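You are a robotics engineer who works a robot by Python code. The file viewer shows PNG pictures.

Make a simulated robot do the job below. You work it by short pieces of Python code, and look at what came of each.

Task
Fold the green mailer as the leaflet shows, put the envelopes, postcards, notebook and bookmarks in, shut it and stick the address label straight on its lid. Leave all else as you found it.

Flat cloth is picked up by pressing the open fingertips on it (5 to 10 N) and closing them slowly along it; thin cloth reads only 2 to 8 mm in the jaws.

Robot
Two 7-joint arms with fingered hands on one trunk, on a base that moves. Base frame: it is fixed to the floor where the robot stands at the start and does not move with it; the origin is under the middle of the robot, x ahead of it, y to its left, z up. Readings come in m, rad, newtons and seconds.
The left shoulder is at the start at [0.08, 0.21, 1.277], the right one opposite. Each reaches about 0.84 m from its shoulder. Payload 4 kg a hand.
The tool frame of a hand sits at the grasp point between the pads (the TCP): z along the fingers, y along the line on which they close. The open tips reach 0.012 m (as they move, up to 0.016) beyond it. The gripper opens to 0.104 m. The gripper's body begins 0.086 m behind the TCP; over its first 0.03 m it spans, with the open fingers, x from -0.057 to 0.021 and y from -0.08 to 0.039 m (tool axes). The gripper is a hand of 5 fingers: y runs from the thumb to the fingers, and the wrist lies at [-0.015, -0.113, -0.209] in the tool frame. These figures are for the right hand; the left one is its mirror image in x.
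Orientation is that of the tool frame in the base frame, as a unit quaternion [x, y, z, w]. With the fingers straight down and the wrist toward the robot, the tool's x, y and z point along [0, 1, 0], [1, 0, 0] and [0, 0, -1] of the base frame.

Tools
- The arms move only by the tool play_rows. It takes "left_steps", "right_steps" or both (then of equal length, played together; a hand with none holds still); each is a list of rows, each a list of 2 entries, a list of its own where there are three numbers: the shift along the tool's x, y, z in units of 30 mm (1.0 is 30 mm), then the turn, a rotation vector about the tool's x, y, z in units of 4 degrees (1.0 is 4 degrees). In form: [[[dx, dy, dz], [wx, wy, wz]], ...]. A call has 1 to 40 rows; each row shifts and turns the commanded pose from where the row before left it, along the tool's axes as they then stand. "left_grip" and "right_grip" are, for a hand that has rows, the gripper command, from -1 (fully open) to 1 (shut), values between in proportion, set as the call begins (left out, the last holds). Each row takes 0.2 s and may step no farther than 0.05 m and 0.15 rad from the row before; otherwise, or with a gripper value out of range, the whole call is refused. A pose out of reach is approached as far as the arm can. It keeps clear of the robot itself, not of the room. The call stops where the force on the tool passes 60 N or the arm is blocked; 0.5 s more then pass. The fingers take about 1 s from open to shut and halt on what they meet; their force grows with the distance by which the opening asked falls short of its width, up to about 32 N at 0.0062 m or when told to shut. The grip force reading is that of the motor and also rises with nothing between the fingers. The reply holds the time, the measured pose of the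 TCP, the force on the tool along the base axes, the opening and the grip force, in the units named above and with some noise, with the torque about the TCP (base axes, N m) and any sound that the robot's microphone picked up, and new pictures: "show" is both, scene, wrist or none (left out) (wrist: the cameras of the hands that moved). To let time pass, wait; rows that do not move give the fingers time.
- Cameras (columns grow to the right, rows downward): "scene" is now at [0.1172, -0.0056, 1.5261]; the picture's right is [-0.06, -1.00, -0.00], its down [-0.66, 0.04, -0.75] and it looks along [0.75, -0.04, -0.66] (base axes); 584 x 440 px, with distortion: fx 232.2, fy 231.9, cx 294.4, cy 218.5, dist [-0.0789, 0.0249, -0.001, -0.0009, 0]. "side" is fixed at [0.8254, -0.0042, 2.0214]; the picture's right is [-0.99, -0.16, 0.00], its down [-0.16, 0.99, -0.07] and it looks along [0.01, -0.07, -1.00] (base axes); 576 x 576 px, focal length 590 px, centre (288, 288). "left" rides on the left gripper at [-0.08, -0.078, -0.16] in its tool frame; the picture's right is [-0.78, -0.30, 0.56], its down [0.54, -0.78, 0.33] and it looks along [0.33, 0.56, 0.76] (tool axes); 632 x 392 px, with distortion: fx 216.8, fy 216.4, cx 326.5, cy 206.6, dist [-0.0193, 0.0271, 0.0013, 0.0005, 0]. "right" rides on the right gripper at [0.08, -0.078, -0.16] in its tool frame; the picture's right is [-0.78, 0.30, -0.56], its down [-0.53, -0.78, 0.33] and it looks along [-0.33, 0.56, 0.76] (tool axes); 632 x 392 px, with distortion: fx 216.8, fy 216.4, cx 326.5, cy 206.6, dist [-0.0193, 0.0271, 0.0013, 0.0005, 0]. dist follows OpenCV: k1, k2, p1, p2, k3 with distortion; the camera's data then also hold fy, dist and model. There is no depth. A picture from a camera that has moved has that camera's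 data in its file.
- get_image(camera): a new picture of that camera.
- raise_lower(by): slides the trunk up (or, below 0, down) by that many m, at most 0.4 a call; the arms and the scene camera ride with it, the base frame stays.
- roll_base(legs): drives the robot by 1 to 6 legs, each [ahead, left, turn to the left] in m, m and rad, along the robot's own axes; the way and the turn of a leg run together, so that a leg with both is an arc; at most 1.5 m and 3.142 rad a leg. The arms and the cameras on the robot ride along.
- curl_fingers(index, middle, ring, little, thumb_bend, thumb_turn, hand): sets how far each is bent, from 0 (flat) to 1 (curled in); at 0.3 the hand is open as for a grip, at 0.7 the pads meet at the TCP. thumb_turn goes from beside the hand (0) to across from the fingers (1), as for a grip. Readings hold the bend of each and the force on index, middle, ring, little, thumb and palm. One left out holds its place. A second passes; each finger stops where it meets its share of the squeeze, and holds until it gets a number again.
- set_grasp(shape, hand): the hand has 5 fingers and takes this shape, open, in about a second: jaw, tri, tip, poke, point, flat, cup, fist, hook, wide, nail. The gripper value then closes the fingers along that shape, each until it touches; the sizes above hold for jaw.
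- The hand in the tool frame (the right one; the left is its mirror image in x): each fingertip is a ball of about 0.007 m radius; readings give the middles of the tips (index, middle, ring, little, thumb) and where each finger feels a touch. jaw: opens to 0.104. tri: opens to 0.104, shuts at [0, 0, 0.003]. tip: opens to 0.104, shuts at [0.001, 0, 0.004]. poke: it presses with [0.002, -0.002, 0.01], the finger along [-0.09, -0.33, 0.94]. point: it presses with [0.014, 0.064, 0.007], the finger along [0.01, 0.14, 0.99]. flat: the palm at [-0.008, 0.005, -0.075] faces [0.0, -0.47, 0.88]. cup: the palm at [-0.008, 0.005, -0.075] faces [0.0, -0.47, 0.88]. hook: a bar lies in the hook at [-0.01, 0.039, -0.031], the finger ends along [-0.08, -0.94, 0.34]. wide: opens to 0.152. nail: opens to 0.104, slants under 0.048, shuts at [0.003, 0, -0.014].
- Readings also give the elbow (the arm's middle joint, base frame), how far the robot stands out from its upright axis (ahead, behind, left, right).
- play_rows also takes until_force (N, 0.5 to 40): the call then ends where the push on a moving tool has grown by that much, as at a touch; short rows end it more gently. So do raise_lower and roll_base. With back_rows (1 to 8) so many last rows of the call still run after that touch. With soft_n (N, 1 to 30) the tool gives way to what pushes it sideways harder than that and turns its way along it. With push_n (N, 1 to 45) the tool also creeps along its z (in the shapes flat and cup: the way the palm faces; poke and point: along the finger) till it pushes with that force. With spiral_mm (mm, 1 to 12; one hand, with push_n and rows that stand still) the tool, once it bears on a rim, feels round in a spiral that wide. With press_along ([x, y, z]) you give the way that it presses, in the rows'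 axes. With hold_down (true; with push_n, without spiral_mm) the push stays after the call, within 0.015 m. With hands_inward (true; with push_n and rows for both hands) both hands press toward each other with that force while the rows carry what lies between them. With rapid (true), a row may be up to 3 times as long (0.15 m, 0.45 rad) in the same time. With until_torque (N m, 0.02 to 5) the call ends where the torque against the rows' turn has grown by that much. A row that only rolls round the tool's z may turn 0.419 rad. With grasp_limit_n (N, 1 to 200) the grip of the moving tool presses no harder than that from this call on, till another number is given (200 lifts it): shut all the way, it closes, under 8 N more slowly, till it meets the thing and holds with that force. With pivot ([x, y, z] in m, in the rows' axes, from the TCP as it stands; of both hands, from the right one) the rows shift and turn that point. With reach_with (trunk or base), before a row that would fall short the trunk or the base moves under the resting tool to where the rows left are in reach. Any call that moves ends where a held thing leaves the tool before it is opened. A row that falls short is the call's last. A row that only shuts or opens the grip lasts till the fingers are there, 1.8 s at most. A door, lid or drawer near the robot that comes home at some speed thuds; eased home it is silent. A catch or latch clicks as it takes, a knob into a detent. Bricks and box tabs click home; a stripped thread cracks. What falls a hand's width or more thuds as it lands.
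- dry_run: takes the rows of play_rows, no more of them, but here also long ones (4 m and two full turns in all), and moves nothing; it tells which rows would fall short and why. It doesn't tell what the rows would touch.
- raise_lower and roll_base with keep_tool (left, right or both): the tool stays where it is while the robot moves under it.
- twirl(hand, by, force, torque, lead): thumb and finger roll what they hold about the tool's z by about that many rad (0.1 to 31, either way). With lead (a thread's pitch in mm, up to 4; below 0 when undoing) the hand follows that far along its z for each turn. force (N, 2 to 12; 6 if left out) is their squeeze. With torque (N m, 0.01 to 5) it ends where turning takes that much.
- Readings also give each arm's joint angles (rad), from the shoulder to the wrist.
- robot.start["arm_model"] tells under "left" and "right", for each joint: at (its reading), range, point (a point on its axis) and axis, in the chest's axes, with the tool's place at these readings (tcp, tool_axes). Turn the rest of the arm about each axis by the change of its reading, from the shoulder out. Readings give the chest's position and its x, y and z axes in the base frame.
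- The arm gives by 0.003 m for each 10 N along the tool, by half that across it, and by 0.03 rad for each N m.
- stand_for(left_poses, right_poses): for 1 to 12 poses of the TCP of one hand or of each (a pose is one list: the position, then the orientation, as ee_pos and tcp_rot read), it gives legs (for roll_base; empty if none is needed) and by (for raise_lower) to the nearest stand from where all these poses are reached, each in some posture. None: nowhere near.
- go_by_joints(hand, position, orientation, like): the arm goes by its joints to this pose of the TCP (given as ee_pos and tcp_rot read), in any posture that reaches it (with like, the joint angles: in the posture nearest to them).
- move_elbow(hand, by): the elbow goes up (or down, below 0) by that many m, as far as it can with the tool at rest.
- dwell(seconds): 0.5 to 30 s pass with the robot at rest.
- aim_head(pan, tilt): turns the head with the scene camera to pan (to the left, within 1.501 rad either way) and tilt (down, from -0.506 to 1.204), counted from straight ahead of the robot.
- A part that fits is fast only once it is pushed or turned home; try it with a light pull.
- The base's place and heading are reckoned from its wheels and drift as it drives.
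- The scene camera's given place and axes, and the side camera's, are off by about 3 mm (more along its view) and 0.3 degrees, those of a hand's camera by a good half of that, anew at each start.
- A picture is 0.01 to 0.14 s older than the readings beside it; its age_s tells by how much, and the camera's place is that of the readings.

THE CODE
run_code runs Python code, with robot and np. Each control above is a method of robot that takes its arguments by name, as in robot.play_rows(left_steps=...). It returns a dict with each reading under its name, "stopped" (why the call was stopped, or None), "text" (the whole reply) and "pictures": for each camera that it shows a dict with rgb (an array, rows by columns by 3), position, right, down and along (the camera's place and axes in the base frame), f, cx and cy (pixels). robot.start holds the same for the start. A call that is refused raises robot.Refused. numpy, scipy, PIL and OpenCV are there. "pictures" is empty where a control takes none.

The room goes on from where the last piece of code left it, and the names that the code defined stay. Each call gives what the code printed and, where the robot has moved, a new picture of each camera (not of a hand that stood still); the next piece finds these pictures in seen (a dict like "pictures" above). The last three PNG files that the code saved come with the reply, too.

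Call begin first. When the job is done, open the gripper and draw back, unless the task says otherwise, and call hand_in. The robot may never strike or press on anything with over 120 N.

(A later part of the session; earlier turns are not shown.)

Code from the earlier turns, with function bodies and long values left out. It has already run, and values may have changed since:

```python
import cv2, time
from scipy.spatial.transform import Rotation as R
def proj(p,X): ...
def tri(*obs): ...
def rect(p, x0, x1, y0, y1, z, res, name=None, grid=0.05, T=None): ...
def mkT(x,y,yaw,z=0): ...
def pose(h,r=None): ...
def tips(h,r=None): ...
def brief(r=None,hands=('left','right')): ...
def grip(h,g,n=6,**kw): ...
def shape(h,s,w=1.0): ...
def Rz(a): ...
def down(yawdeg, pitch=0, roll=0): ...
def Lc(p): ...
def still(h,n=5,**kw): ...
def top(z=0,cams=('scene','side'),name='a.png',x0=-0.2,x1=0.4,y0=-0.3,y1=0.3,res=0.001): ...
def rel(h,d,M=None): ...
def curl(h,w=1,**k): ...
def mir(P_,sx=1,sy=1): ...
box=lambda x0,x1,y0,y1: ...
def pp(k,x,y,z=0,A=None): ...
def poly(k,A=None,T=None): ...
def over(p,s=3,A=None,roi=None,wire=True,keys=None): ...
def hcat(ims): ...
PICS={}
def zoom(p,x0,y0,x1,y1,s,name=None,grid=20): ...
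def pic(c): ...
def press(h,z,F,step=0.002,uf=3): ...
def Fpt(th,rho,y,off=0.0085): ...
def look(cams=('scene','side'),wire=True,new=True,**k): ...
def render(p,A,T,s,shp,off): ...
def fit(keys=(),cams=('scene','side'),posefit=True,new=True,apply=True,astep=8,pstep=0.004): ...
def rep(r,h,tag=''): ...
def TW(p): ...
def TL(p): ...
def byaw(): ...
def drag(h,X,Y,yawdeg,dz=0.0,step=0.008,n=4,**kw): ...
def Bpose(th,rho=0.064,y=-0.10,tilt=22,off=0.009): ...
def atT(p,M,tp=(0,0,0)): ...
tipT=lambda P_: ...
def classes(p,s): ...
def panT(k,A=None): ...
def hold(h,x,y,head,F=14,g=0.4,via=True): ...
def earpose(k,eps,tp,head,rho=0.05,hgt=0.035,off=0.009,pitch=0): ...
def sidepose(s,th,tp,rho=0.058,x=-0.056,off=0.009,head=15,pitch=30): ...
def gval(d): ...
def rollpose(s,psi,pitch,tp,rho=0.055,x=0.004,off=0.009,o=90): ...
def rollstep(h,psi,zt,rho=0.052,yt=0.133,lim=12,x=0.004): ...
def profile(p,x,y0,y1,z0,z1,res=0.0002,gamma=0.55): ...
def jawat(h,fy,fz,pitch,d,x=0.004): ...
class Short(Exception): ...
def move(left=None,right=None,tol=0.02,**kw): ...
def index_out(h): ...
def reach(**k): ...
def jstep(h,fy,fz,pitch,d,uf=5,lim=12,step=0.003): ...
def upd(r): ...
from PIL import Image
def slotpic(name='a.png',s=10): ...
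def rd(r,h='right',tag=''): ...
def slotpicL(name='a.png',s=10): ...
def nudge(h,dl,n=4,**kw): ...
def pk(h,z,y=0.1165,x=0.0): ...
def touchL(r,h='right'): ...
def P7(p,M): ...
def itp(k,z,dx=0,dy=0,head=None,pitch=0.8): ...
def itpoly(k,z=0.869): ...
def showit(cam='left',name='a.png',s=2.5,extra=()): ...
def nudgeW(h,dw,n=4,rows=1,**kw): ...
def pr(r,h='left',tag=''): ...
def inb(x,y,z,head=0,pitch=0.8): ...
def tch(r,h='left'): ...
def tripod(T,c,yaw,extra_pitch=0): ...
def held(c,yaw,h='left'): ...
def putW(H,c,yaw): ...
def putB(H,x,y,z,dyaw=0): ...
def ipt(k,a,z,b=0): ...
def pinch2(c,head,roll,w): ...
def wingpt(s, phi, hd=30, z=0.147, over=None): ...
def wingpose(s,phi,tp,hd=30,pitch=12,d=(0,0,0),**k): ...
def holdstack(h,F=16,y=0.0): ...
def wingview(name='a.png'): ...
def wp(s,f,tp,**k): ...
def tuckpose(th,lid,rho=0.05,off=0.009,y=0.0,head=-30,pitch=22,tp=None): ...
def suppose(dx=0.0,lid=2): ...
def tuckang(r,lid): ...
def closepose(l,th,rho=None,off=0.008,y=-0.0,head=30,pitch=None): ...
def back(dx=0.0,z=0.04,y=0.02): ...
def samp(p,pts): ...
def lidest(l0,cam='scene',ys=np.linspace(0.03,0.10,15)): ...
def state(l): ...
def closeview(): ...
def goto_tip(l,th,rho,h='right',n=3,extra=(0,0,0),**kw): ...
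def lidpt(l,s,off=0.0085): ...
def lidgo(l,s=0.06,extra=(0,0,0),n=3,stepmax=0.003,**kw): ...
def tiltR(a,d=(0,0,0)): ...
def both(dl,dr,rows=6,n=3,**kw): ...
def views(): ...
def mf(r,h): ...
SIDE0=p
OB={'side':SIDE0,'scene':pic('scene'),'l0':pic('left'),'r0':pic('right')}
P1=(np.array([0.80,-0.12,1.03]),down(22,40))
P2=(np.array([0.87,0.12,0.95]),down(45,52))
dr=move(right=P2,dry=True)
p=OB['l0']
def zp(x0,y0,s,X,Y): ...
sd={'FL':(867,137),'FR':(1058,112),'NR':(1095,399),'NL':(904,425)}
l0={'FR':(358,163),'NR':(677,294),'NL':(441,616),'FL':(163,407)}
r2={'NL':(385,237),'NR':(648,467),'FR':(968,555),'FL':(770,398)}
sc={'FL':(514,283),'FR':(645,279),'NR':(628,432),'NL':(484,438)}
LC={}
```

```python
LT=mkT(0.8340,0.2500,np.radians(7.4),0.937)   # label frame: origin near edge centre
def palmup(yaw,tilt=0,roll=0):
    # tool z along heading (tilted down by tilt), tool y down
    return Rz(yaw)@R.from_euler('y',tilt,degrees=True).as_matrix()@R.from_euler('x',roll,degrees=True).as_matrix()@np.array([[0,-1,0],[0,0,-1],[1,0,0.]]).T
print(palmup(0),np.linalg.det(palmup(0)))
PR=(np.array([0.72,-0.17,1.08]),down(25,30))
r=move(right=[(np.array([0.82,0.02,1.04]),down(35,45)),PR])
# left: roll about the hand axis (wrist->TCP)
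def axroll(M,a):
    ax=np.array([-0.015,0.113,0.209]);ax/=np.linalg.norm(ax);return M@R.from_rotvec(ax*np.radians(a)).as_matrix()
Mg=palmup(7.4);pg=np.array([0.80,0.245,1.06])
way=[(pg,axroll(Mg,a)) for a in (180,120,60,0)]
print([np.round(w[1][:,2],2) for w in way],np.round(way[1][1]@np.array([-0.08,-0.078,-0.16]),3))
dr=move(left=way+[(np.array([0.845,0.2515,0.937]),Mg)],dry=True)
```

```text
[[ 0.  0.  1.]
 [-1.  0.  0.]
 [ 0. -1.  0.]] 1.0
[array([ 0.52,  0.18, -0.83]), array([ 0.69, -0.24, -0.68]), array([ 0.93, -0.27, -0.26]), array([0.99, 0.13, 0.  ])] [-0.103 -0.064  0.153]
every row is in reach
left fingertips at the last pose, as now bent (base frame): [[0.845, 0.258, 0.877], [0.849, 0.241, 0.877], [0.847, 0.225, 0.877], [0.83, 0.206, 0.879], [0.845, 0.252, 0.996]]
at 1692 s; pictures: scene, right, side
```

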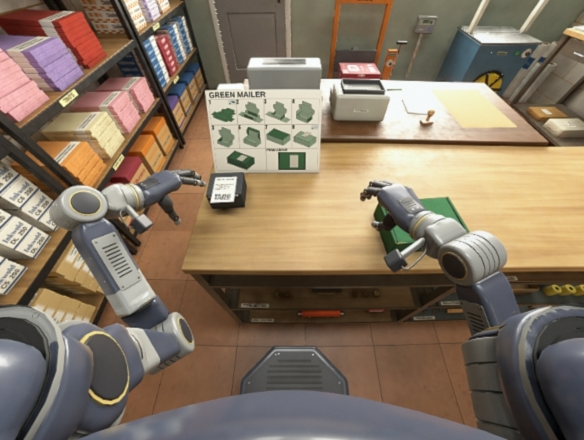

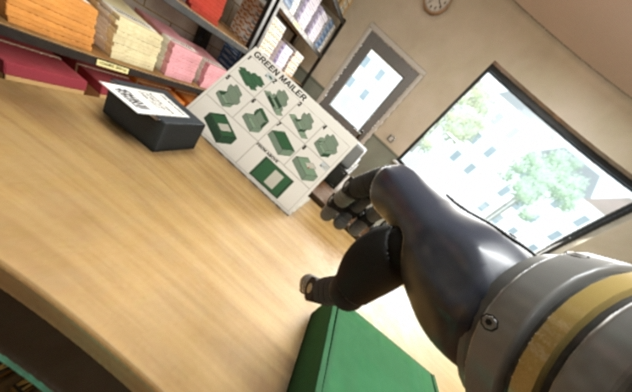

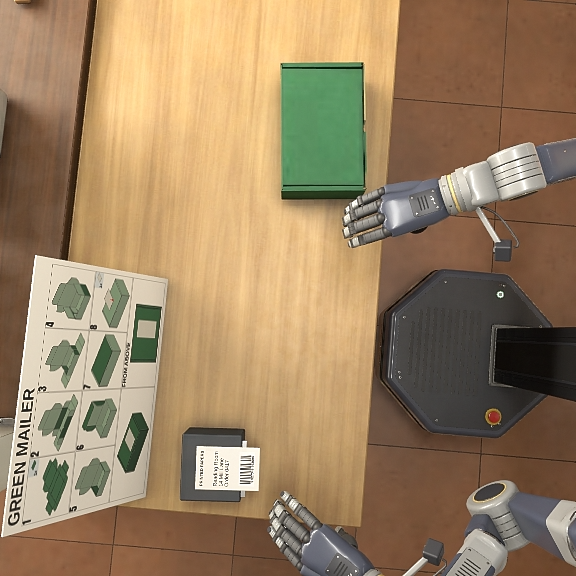

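```python
r=move(left=way,hold=1);brief()
r=shape('left','tri',0.5)
for g in (-1,0.0,0.3,0.6,1.0):
    r=grip('left',g,7,grasp_limit_n=8)
    print(g,r['left_width'],r['left_fingertips'],r['left_bend'],r['left_finger forces'])
r=grip('left',0.3,6);print(r['left_width'],r['left_fingertips'],r['left_elbow'])
p=pic('right');u=proj(p,np.array([pose('left')[0]]))[0].astype(int);print(u)
```

```text
t 1701.8 stopped: None base [0.2689, -0.0239, 0.075] chest z 1.2769
  left pos [0.7993, 0.2459, 1.0585] F [0.6, -0.1, 1.0] ff [0.1, 0.1, 0.0, 0.0, 0.0, 0.1] w 0.1019 q [-0.894, 0.251, 0.965, 2.056, -0.126, -1.265, 3.012]
  right pos [0.7199, -0.1721, 1.0791] F [-0.4, -0.5, -1.0] ff [0.0, 0.0, 0.0, 0.1, 0.0, 0.0] w 0.0517 q [1.752, 0.623, -1.695, 2.356, 0.679, -0.949, 0.059]
  >> left joints allow a turn about the tool's z of: [5.061, -1.745]
-1 0.1018 [[-0.0091, 0.0571, 0.0031], [0.0088, 0.0593, 0.0036], [0.0243, -0.007, -0.0555], [0.0357, -0.0088, -0.0608], [-0.0001, -0.0597, 0.0016]] [0.31, 0.3, 0.95, 0.96, 0.3, 0.97] [0.0, 0.0, 0.0, 0.0, 0.1, 0.0]
0.0 0.0525 [[-0.0087, 0.0331, 0.0032], [0.0091, 0.0326, 0.0033], [0.0243, -0.007, -0.0555], [0.0357, -0.0088, -0.0608], [0.0, -0.0339, 0.003]] [0.5, 0.5, 0.95, 0.96, 0.5, 1.0] [0.1, 0.0, 0.1, 0.0, 0.0, 0.0]
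0.3 0.0357 [[-0.0087, 0.0254, 0.0027], [0.0093, 0.0247, 0.0041], [0.0243, -0.007, -0.0555], [0.0357, -0.0088, -0.0608], [-0.0016, -0.0264, 0.0027]] [0.56, 0.56, 0.95, 0.96, 0.56, 1.0] [0.1, 0.0, 0.0, 0.0, 0.0, 0.0]
0.6 0.0199 [[-0.0088, 0.0185, 0.0044], [0.0091, 0.0174, 0.0046], [0.0243, -0.007, -0.0555], [0.0364, -0.0083, -0.0614], [0.0001, -0.0177, 0.0031]] [0.62, 0.62, 0.95, 0.96, 0.62, 1.0] [0.0, 0.1, 0.0, 0.0, 0.0, 0.0]
1.0 0.0 [[-0.0085, 0.003, 0.0039], [0.0076, 0.0026, 0.0042], [0.0251, -0.0065, -0.0648], [0.0378, -0.0056, -0.0701], [-0.0003, -0.0041, 0.0021]] [0.7, 0.71, 1.0, 1.0, 0.7, 1.0] [0.0, 0.0, 0.1, 0.0, 0.0, 0.1]
0.0349 [[-0.0091, 0.0249, 0.0033], [0.0082, 0.0242, 0.0036], [0.0246, -0.0066, -0.056], [0.0361, -0.0082, -0.0621], [0.0001, -0.0253, 0.0029]] [0.3656, 0.133, 0.9821]
[106  10]
at 1716 s; pictures: scene, left, side
```

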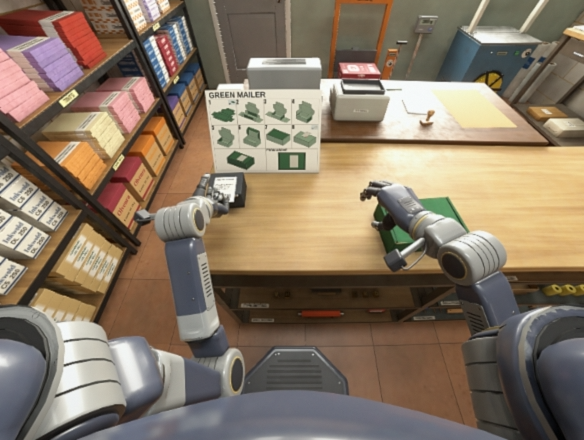

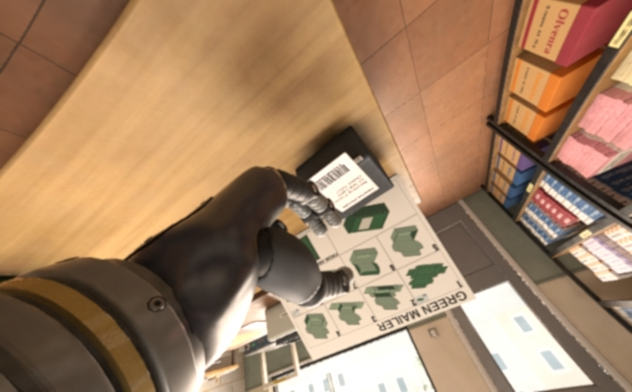

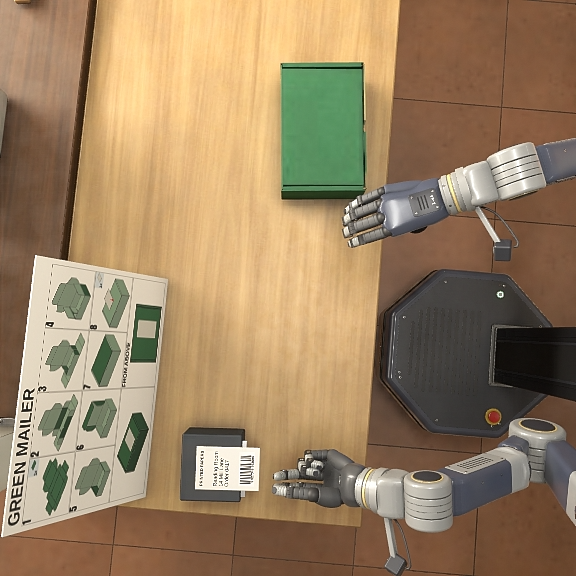

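```python
def LW(p): return LT[:3,:3]@np.array(p,float)+LT[:3,3]
def LL(p): return (np.array(p,float)-LT[:3,3])@LT[:3,:3]
r=move(left=[(LW([-0.04,0,0.06]),Mg),(LW([-0.028,0,0.0]),Mg)],step=0.012,hold=2);brief();print(LL(tips('left')).round(4))
P2=(np.array([0.87,0.10,0.945]),down(42,52));way2=[(np.array([0.82,0.0,1.03]),down(35,45)),P2]
dr=move(right=way2,dry=True)
if 'every row' in dr['text'][:30]:
    r=move(right=way2,hold=2)
def labview(Q=None,cams=('left','right'),s=5,hw=(85,70),c=None):
    if Q is None: Q=np.array([LW([0,0.038,0]),LW([0,-0.038,0]),LW([0.1145,-0.038,0]),LW([0.1145,0.038,0])])
    out=[]
    for cam in cams:
        p=pic(cam);PICS[cam]=p;cc=(Q[0]+Q[1])/2 if c is None else c
        u=proj(p,np.array([cc]))[0].astype(int);H,Wi=p['rgb'].shape[:2]
        x0=int(np.clip(u[0]-hw[0],0,Wi-2*hw[0]));y0=int(np.clip(u[1]-hw[1],0,H-2*hw[1]))
        im=zoom(p,x0,y0,x0+2*hw[0],y0+2*hw[1],s)
        for q in proj(p,Q): cv2.drawMarker(im,tuple(np.round((q-[x0,y0]+.5)*s).astype(int).tolist()),(255,0,0),cv2.MARKER_CROSS,12,1)
        for q in proj(p,tips('left')[[0,1,4]]): cv2.drawMarker(im,tuple(np.round((q-[x0,y0]+.5)*s).astype(int).tolist()),(0,255,255),cv2.MARKER_CROSS,8,1)
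        out.append(im)
    Image.fromarray(hcat(out)).save('a.png')
labview()
```

```text
t 1719.1 stopped: None base [0.2689, -0.0239, 0.075] chest z 1.2764
  left pos [0.8048, 0.2462, 0.9385] F [0.0, 0.8, -0.5] ff [0.0, 0.0, 0.1, 0.0, 0.1, 0.0] w 0.0349 q [-1.525, 0.351, 1.789, 1.784, -0.054, -0.808, 2.78]
  right pos [0.72, -0.1726, 1.079] F [0.8, -0.1, 1.0] ff [0.1, 0.0, 0.0, 0.0, 0.0, 0.0] w 0.0517 q [1.749, 0.623, -1.691, 2.356, 0.679, -0.951, 0.061]
  >> left_mean force: [0.28, 0.49, -0.12]
  >> right_mean force: [0.33, 0.13, -0.28]
  >> left joints allow a turn about the tool's z of: [0.698, -2.269]
[[-0.0262  0.0091 -0.0234]
 [-0.0258 -0.0082 -0.0227]
 [-0.0853 -0.025   0.0081]
 [-0.0913 -0.0366  0.0097]
 [-0.0266 -0.0001  0.0268]]
every row is in reach
right fingertips at the last pose, as now bent (base frame): [[0.883, 0.124, 0.968], [0.894, 0.111, 0.968], [0.903, 0.098, 0.971], [0.907, 0.08, 0.98], [0.855, 0.091, 0.916]]
at 1723 s; pictures: scene, right, left, side, a.png
```

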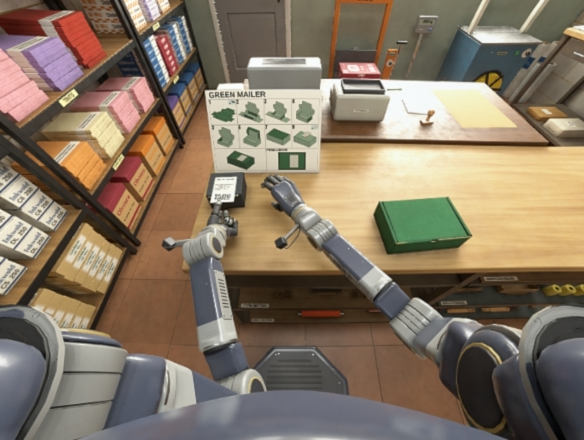

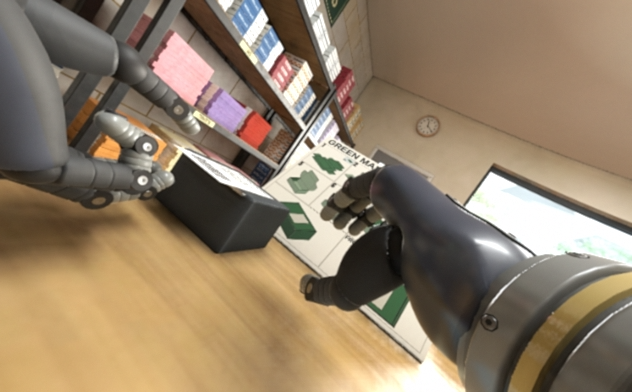

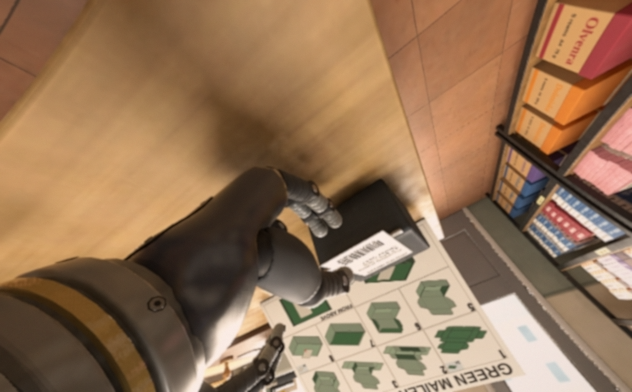

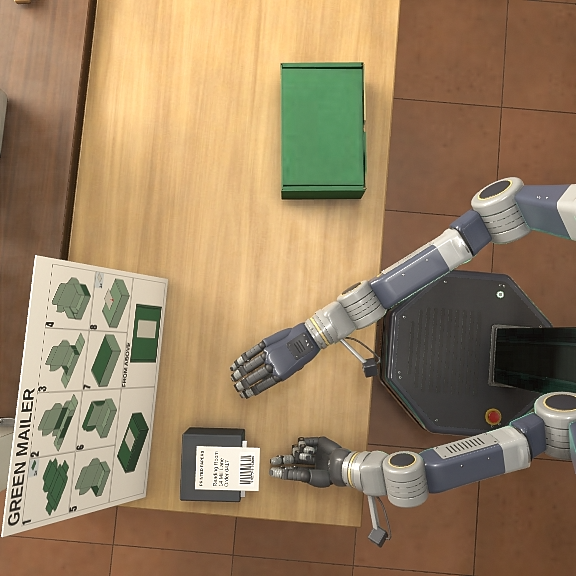

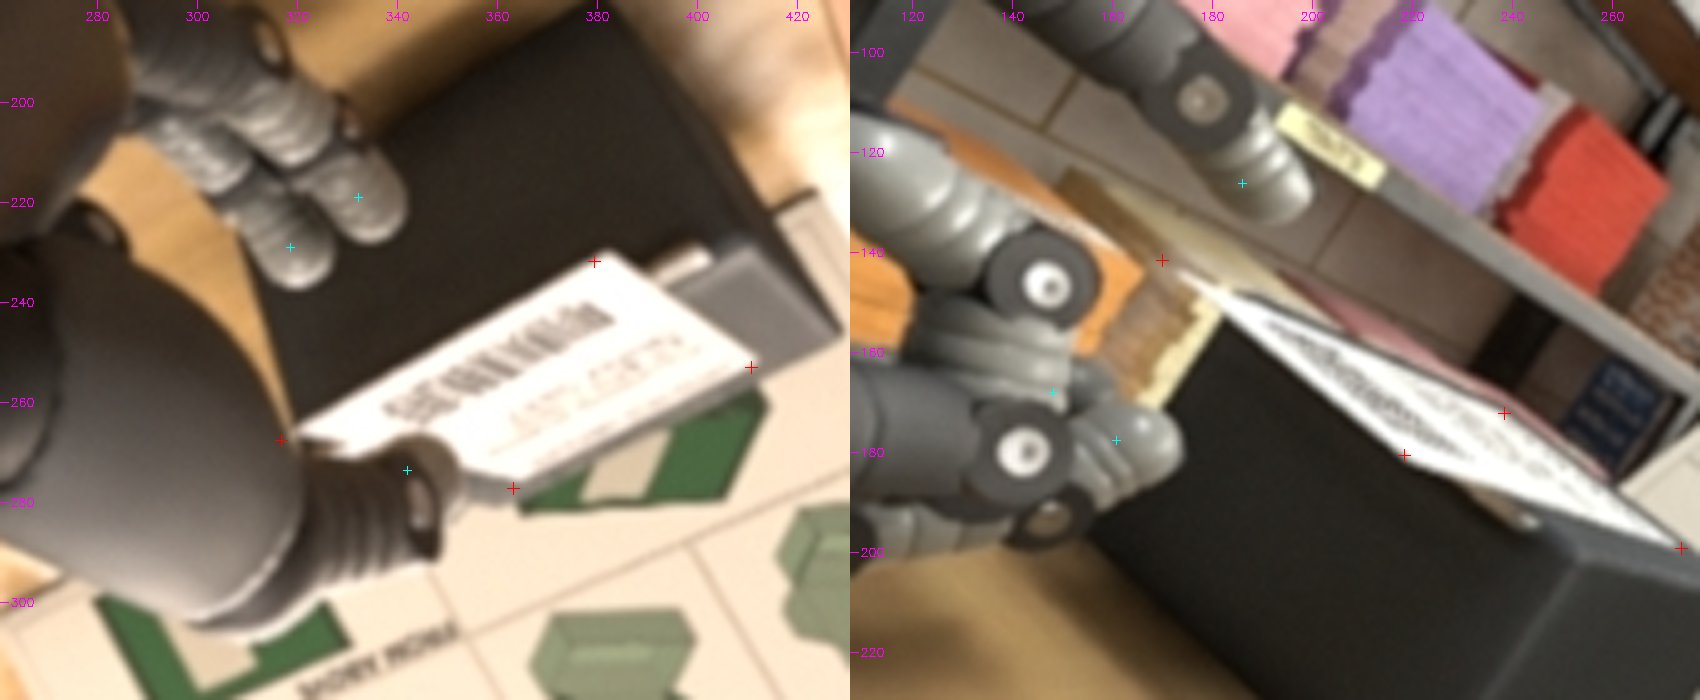

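```python
pl,pr_=PICS['left'],PICS['right']
for k,a,b in (('NL',(608,249),(322,268)),('NR',(289,434),(552,461)),('FL',(762,364),(655,411))):
    X,e=tri((pl,*zp(261,180,5,*a)),(pr_,*zp(108,90,5,*b)));print(k,LL(X).round(4),np.round(e,4))
r=move(left=(LW([0.008,0.001,-0.002]),Mg),step=0.005,hold=3,until_force=4);brief();print(LL(tips('left')).round(4))
labview()
```

```text
NL [ 0.0043  0.0405 -0.0018] [0.0007 0.0007]
NR [ 0.0019 -0.0369 -0.0014] [0.0002 0.0002]
FL [ 0.1177  0.0404 -0.    ] [0.0002 0.0002]
t 1725.3 stopped: None base [0.2689, -0.0239, 0.075] chest z 1.2766
  left pos [0.8408, 0.2534, 0.9363] F [-0.2, -0.2, -0.5] ff [0.0, 0.0, 0.1, 0.1, 0.0, 0.1] w 0.0349 q [-1.194, 0.513, 1.62, 1.662, -0.049, -0.798, 2.55]
  right pos [0.8693, 0.1003, 0.9455] F [-0.2, 0.0, -0.2] ff [0.0, 0.0, 0.0, 0.0, 0.0, 0.1] w 0.0517 q [0.286, 0.442, -1.016, 1.206, 0.229, 0.099, 0.141]
  >> left_mean force: [0.04, -0.17, 0.18]
  >> right_mean force: [-0.26, -0.11, -0.17]
  >> left joints allow a turn about the tool's z of: [0.698, -2.618]
[[ 0.0105  0.0116 -0.0256]
 [ 0.0107 -0.0057 -0.0249]
 [-0.0489 -0.0218  0.0059]
 [-0.0551 -0.0333  0.0075]
 [ 0.0101  0.0024  0.0246]]
at 1725 s; pictures: scene, left, side, a.png
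```

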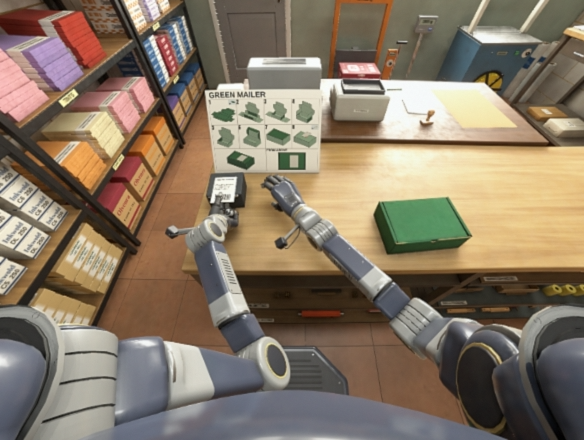

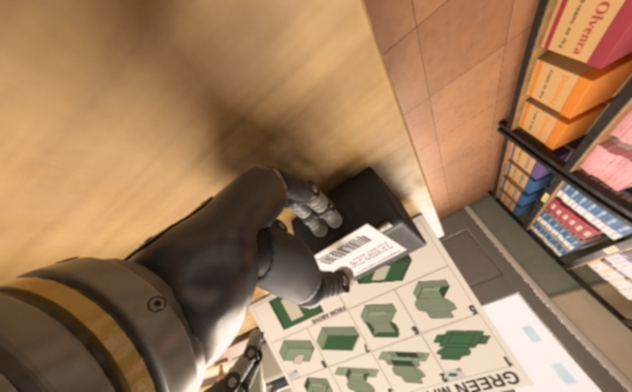

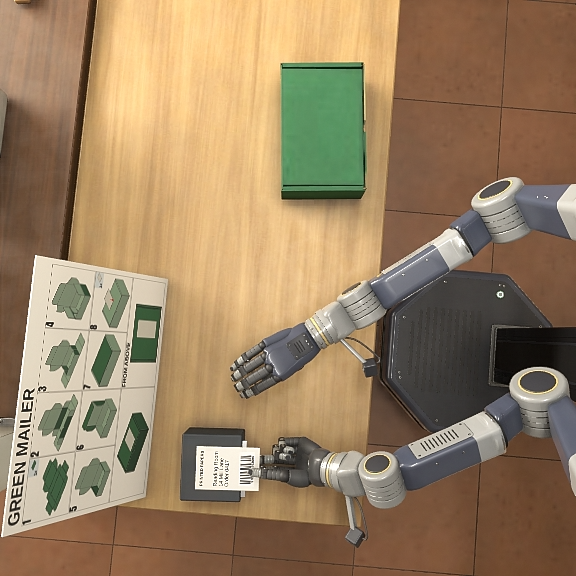

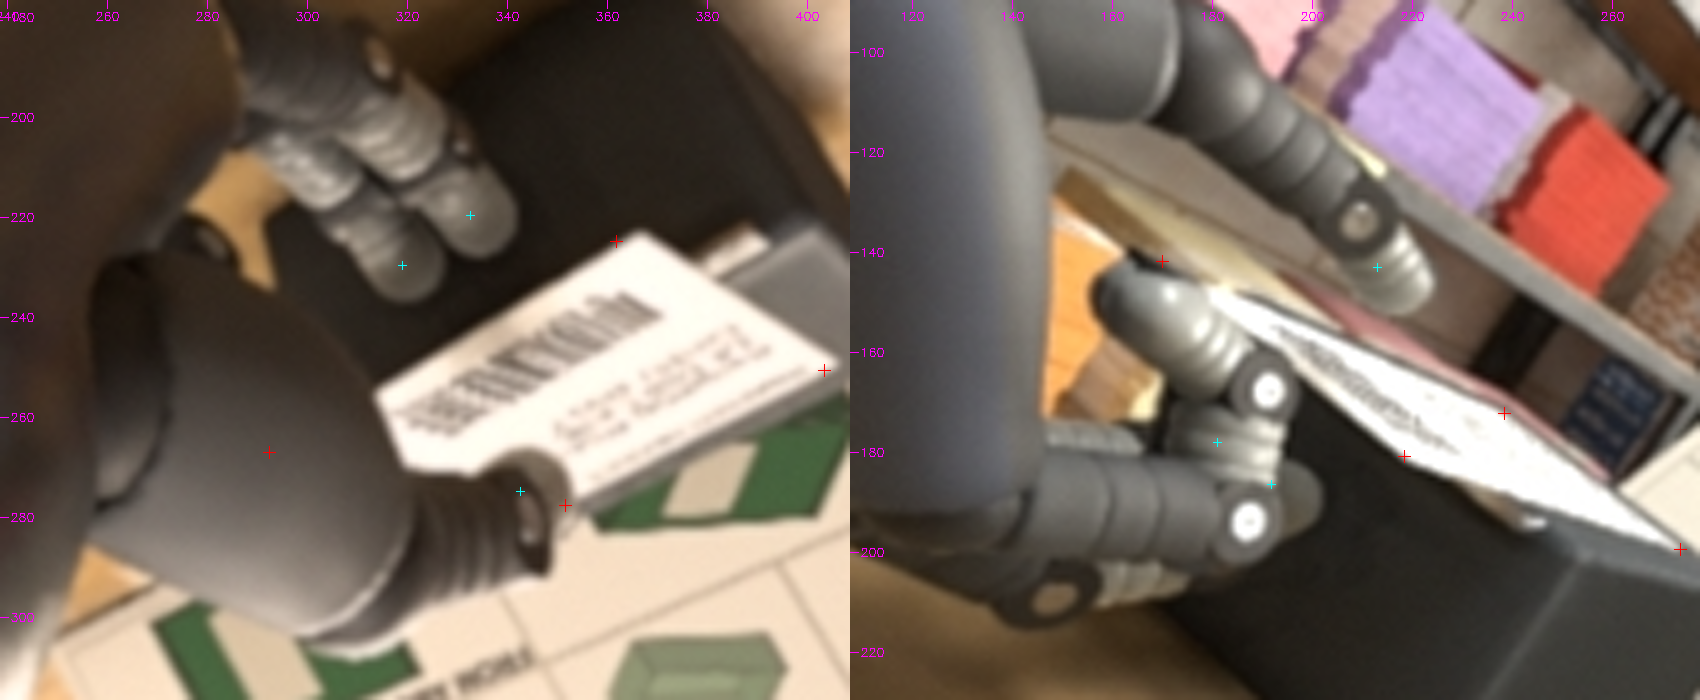

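```python
LT[:3,3]=LW([0.003,0.002,-0.0012])
r=move(left=(LW([0.009,0.0,0.0]),Mg),step=0.003,hold=2);print(LL(tips('left'))[[0,1,4]].round(4))
r=grip('left',0.75,6);print(LL(tips('left'))[[0,1,4]].round(4),r['left_finger forces'],mf(r,'left'))
labview()
import shutil;shutil.copy('a.png','b.png')
r=grip('left',1.0,10,grasp_limit_n=8);print(LL(tips('left'))[[0,1,4]].round(4),r['left_finger forces'],mf(r,'left'),r['left_width'],tch(r,'left'))
labview()
```

```text
[[ 0.0133  0.0079 -0.0269]
 [ 0.0137 -0.0094 -0.0262]
 [ 0.0131 -0.0012  0.0233]]
[[ 0.0143  0.0082 -0.0148]
 [ 0.0142 -0.0095 -0.0145]
 [ 0.0134 -0.0006  0.0121]] [0.0, 0.0, 0.0, 0.0, 0.0, 0.0] [-0.01 -0.17  0.  ]
[[ 0.0139  0.0066 -0.0062]
 [ 0.0134 -0.0104 -0.0056]
 [ 0.0135 -0.0013  0.005 ]] [1.7, 2.2, 0.0, 0.0, 6.5, 0.2] [0.84 0.52 1.5 ] 0.0 left_touch: [[-0.0084, -0.0012, 0.0028], [0.0089, -0.0007, 0.0034], -, -, [0.0005, -0.0023, 0.0035]]
at 1731 s; pictures: scene, left, side, b.png, a.png
```

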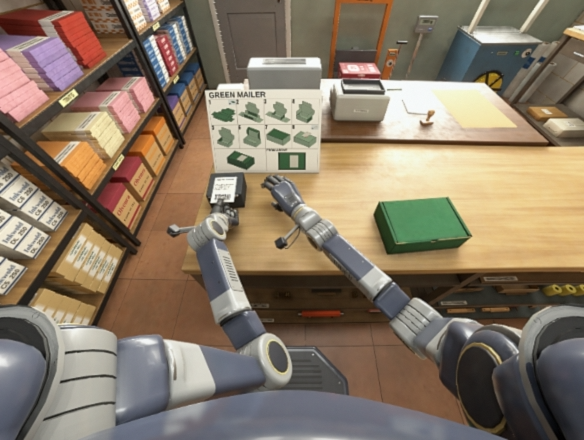

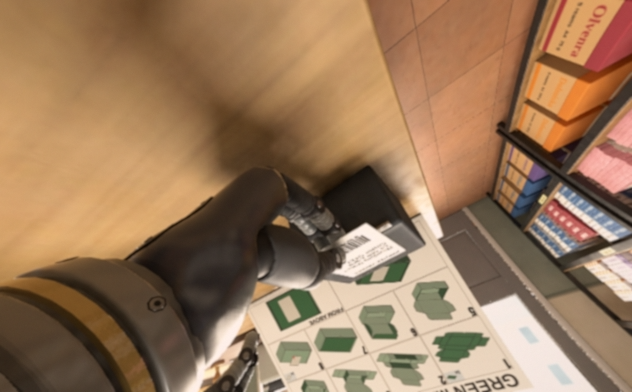

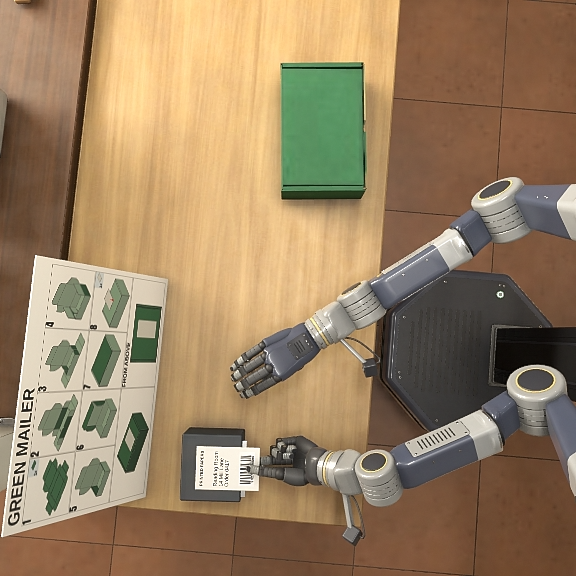

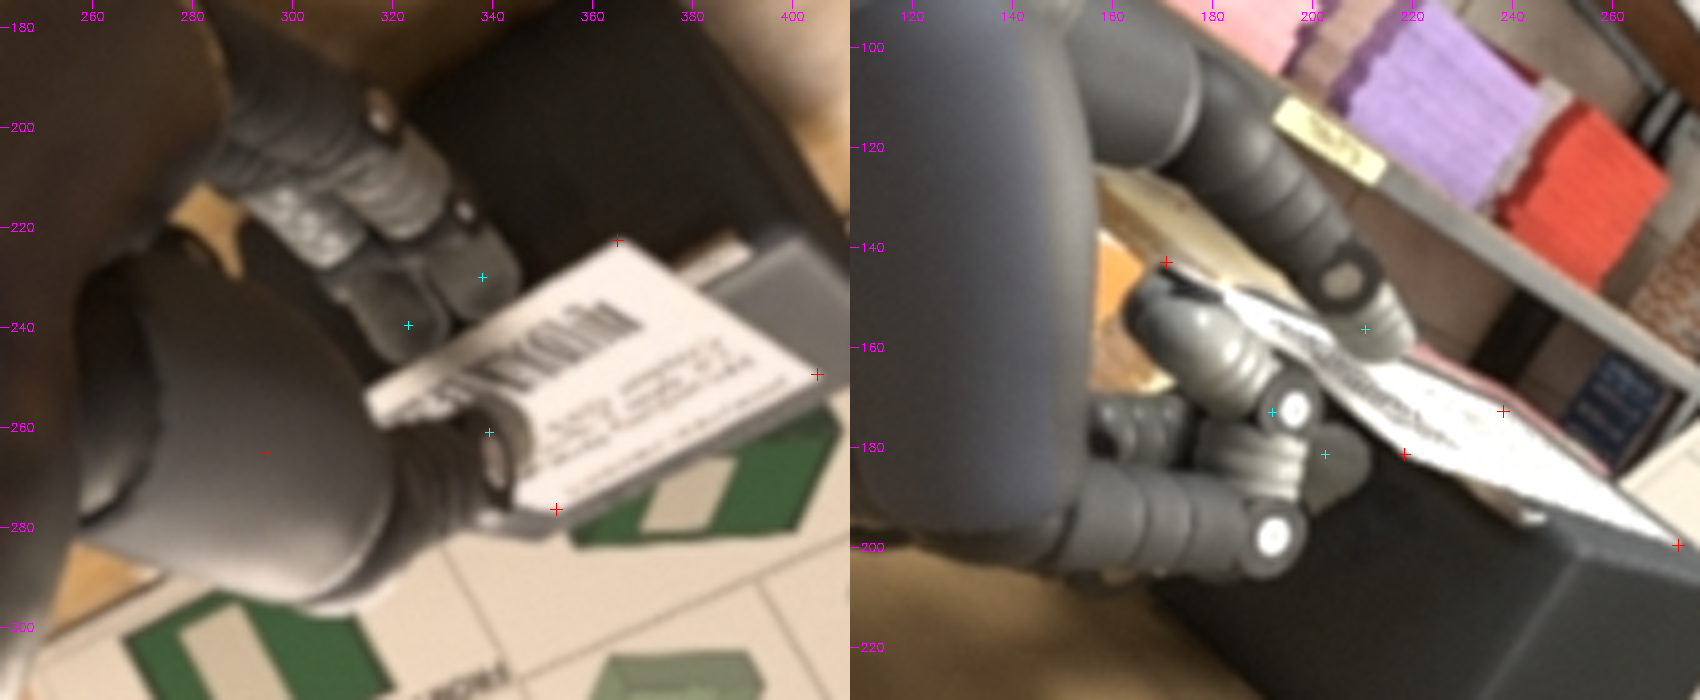

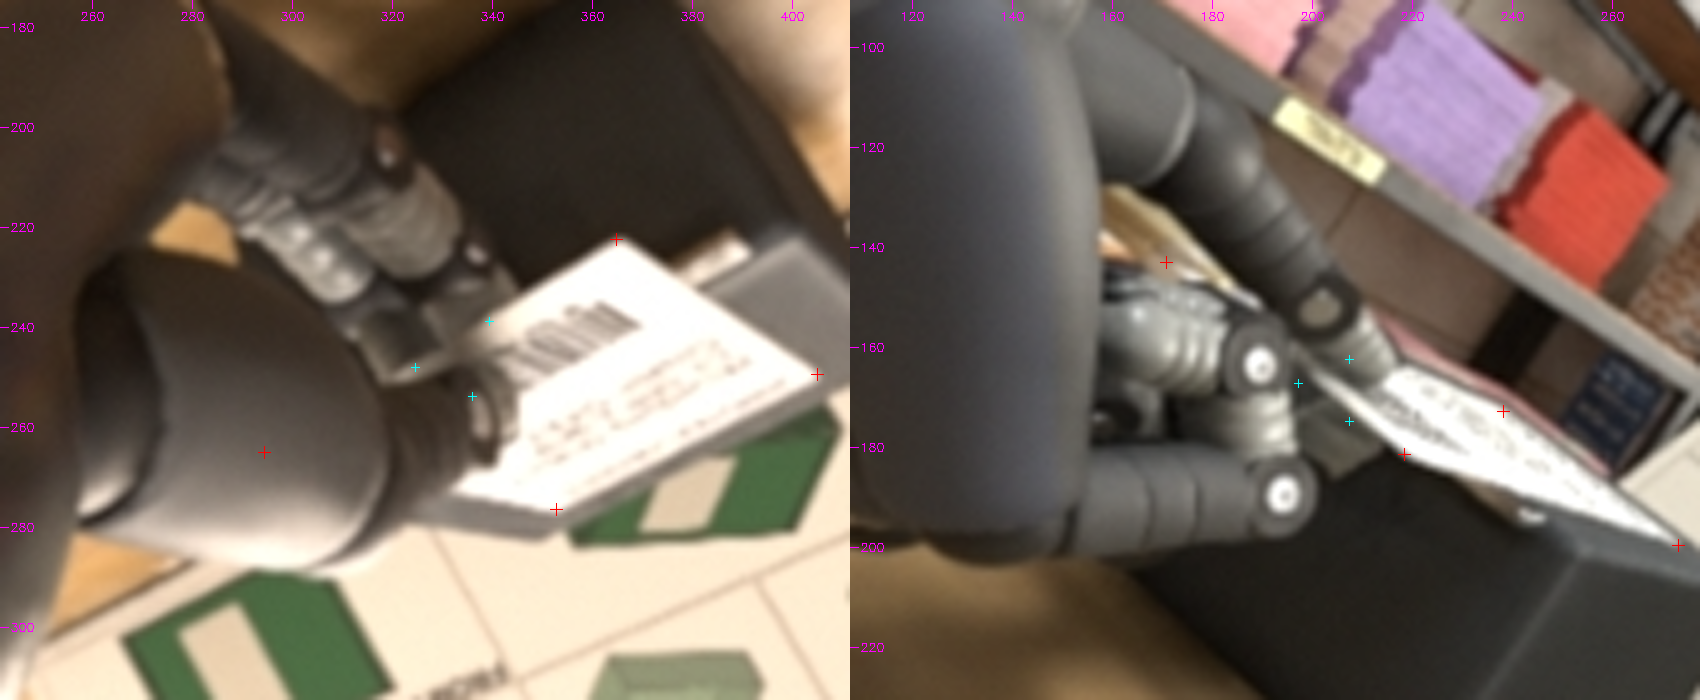

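```python
r=still('left',5,grasp_limit_n=12,left_grip=1.0);print(r['left_finger forces'],mf(r,'left'))
for i in range(3):
    r=nudgeW('left',LT[:3,:3]@np.array([-0.002,0,0.0012]),n=4,rows=2)
    print(LL(tips('left'))[[0,1,4]].round(4).tolist(),r['left_finger forces'],mf(r,'left'),r['stopped'])
    if r['stopped'] or np.linalg.norm(mf(r,'left'))>6: break
labview()
```

```text
[3.8, 4.2, 0.0, 0.0, 10.4, 0.0] [1.04 0.69 2.72]
[[0.0132, 0.0063, -0.006], [0.0135, -0.0094, -0.0058], [0.0128, -0.0016, 0.0052]] [4.3, 4.1, 0.1, 0.0, 9.7, 0.0] [4.38 2.56 1.02] None
[[0.008, 0.0067, -0.0048], [0.0082, -0.009, -0.0046], [0.0075, -0.0012, 0.0064]] [5.0, 4.7, 0.1, 0.0, 9.8, 0.1] [-0.32  0.23  0.47] None
[[0.0083, 0.0065, -0.003], [0.0085, -0.0095, -0.0037], [0.0075, -0.0009, 0.0078]] [5.3, 4.1, 0.0, 0.1, 9.4, 0.0] [ 0.22 -0.05 -0.12] None
at 1736 s; pictures: scene, left, side, a.png
```

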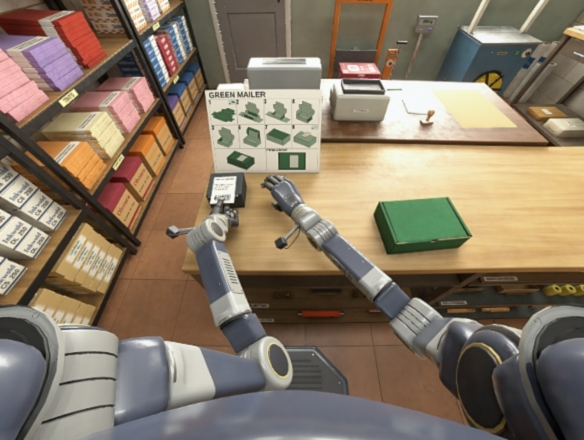

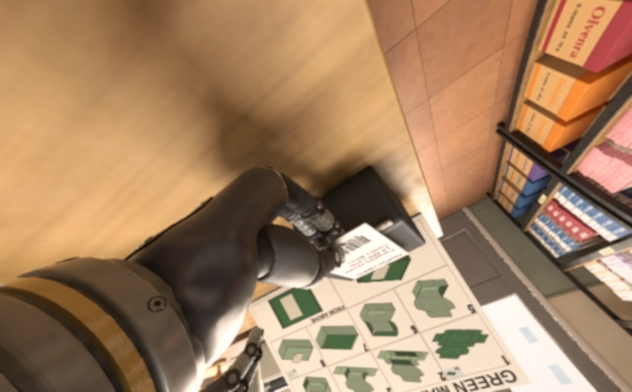

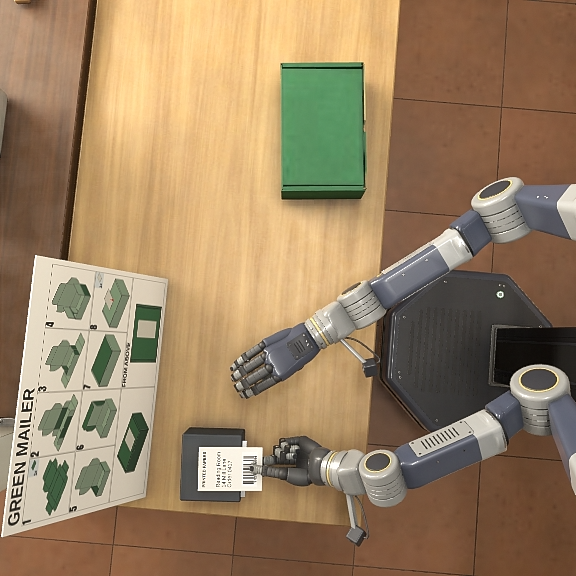

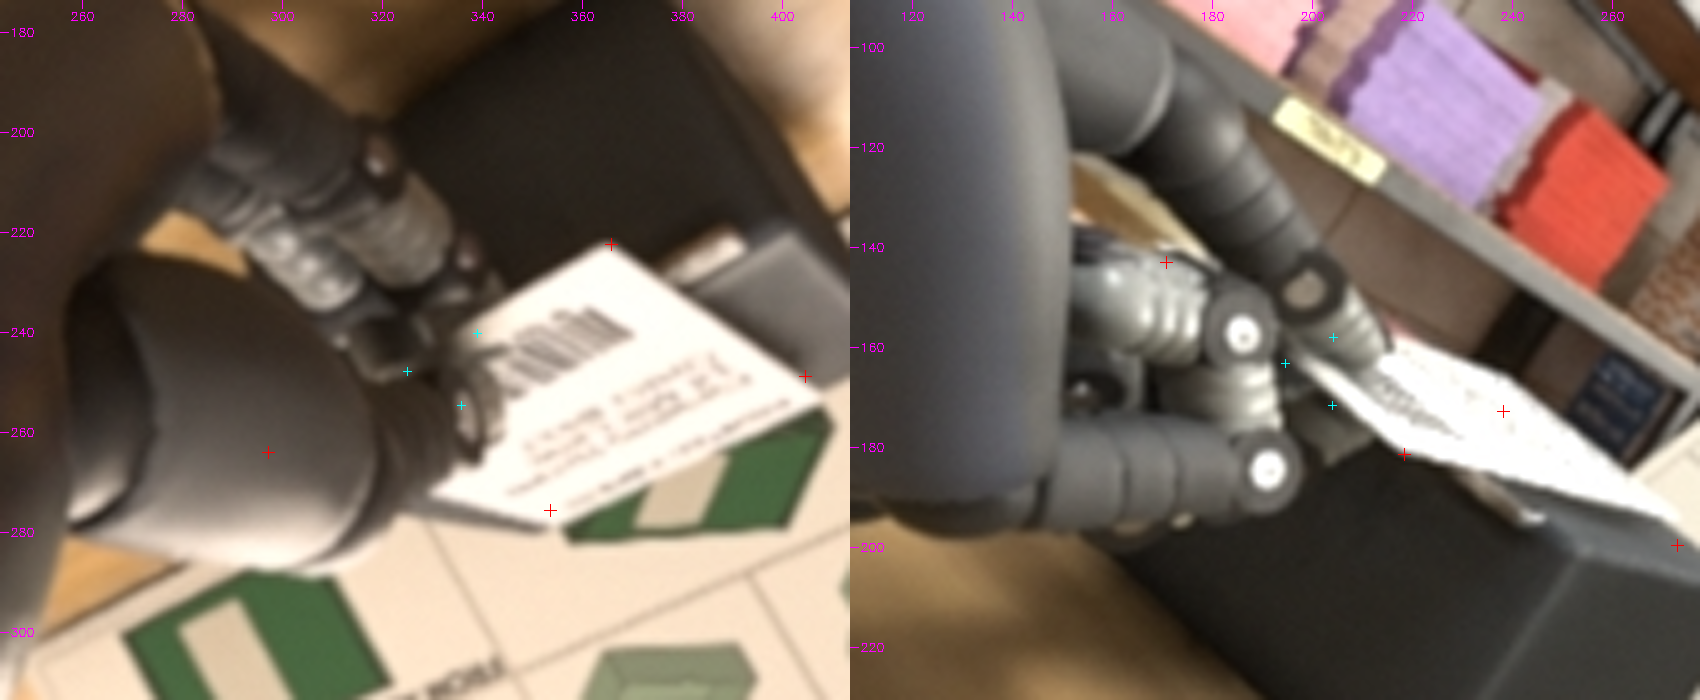

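```python
r=move(left=(LW([-0.03,0,0.05]),Mg),step=0.006,hold=3);brief()
HT=np.array([[-0.038,-0.002,-0.010],[0.038,-0.002,-0.010],[0.038,-0.008,0.104],[-0.038,-0.008,0.104]])
def inhand(HT=None):
    p,M=pose('left');return (globals()['HT'] if HT is None else HT)@M.T+p
Q=inhand();labview(Q,c=Q.mean(0));ps=pic('side');PICS['side']=ps
im=rect(ps,0.78,0.96,0.17,0.33,Q[:,2].mean(),0.00025,grid=0.02);Image.fromarray(im).save('b.png');print(Q,[ (proj(PICS[c],Q.mean(0)[None])[0].astype(int)) for c in ('left','right')])
```

```text
t 1738.9 stopped: None base [0.2689, -0.0239, 0.075] chest z 1.2751
  left pos [0.8055, 0.2473, 0.9871] F [0.1, -0.1, -0.4] ff [5.7, 4.5, 0.0, 0.0, 10.2, 0.0] w 0.0 q [-1.349, 0.552, 1.724, 1.902, -0.089, -0.953, 2.56]
  right pos [0.8695, 0.1002, 0.9455] F [0.1, 0.2, -0.7] ff [0.0, 0.1, 0.0, 0.0, 0.0, 0.0] w 0.0517 q [0.286, 0.442, -1.016, 1.206, 0.229, 0.099, 0.143]
  >> left_mean force: [0.02, -0.2, 0.05]
  >> left_touch: [[-0.0078, -0.0014, 0.0026], [0.0091, -0.0004, 0.0045], -, -, [-0.0005, -0.0013, 0.0026]]
  >> right_mean force: [0.2, 0.1, 0.01]
  >> left joints allow a turn about the tool's z of: [0.873, -2.094]
[[0.7908 0.2837 0.989 ]
 [0.8003 0.2083 0.9891]
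 [0.9134 0.2227 0.9957]
 [0.9038 0.2981 0.9957]] [array([358, 259]), array([235, 123])]
at 1739 s; pictures: scene, left, side, a.png, b.png
```

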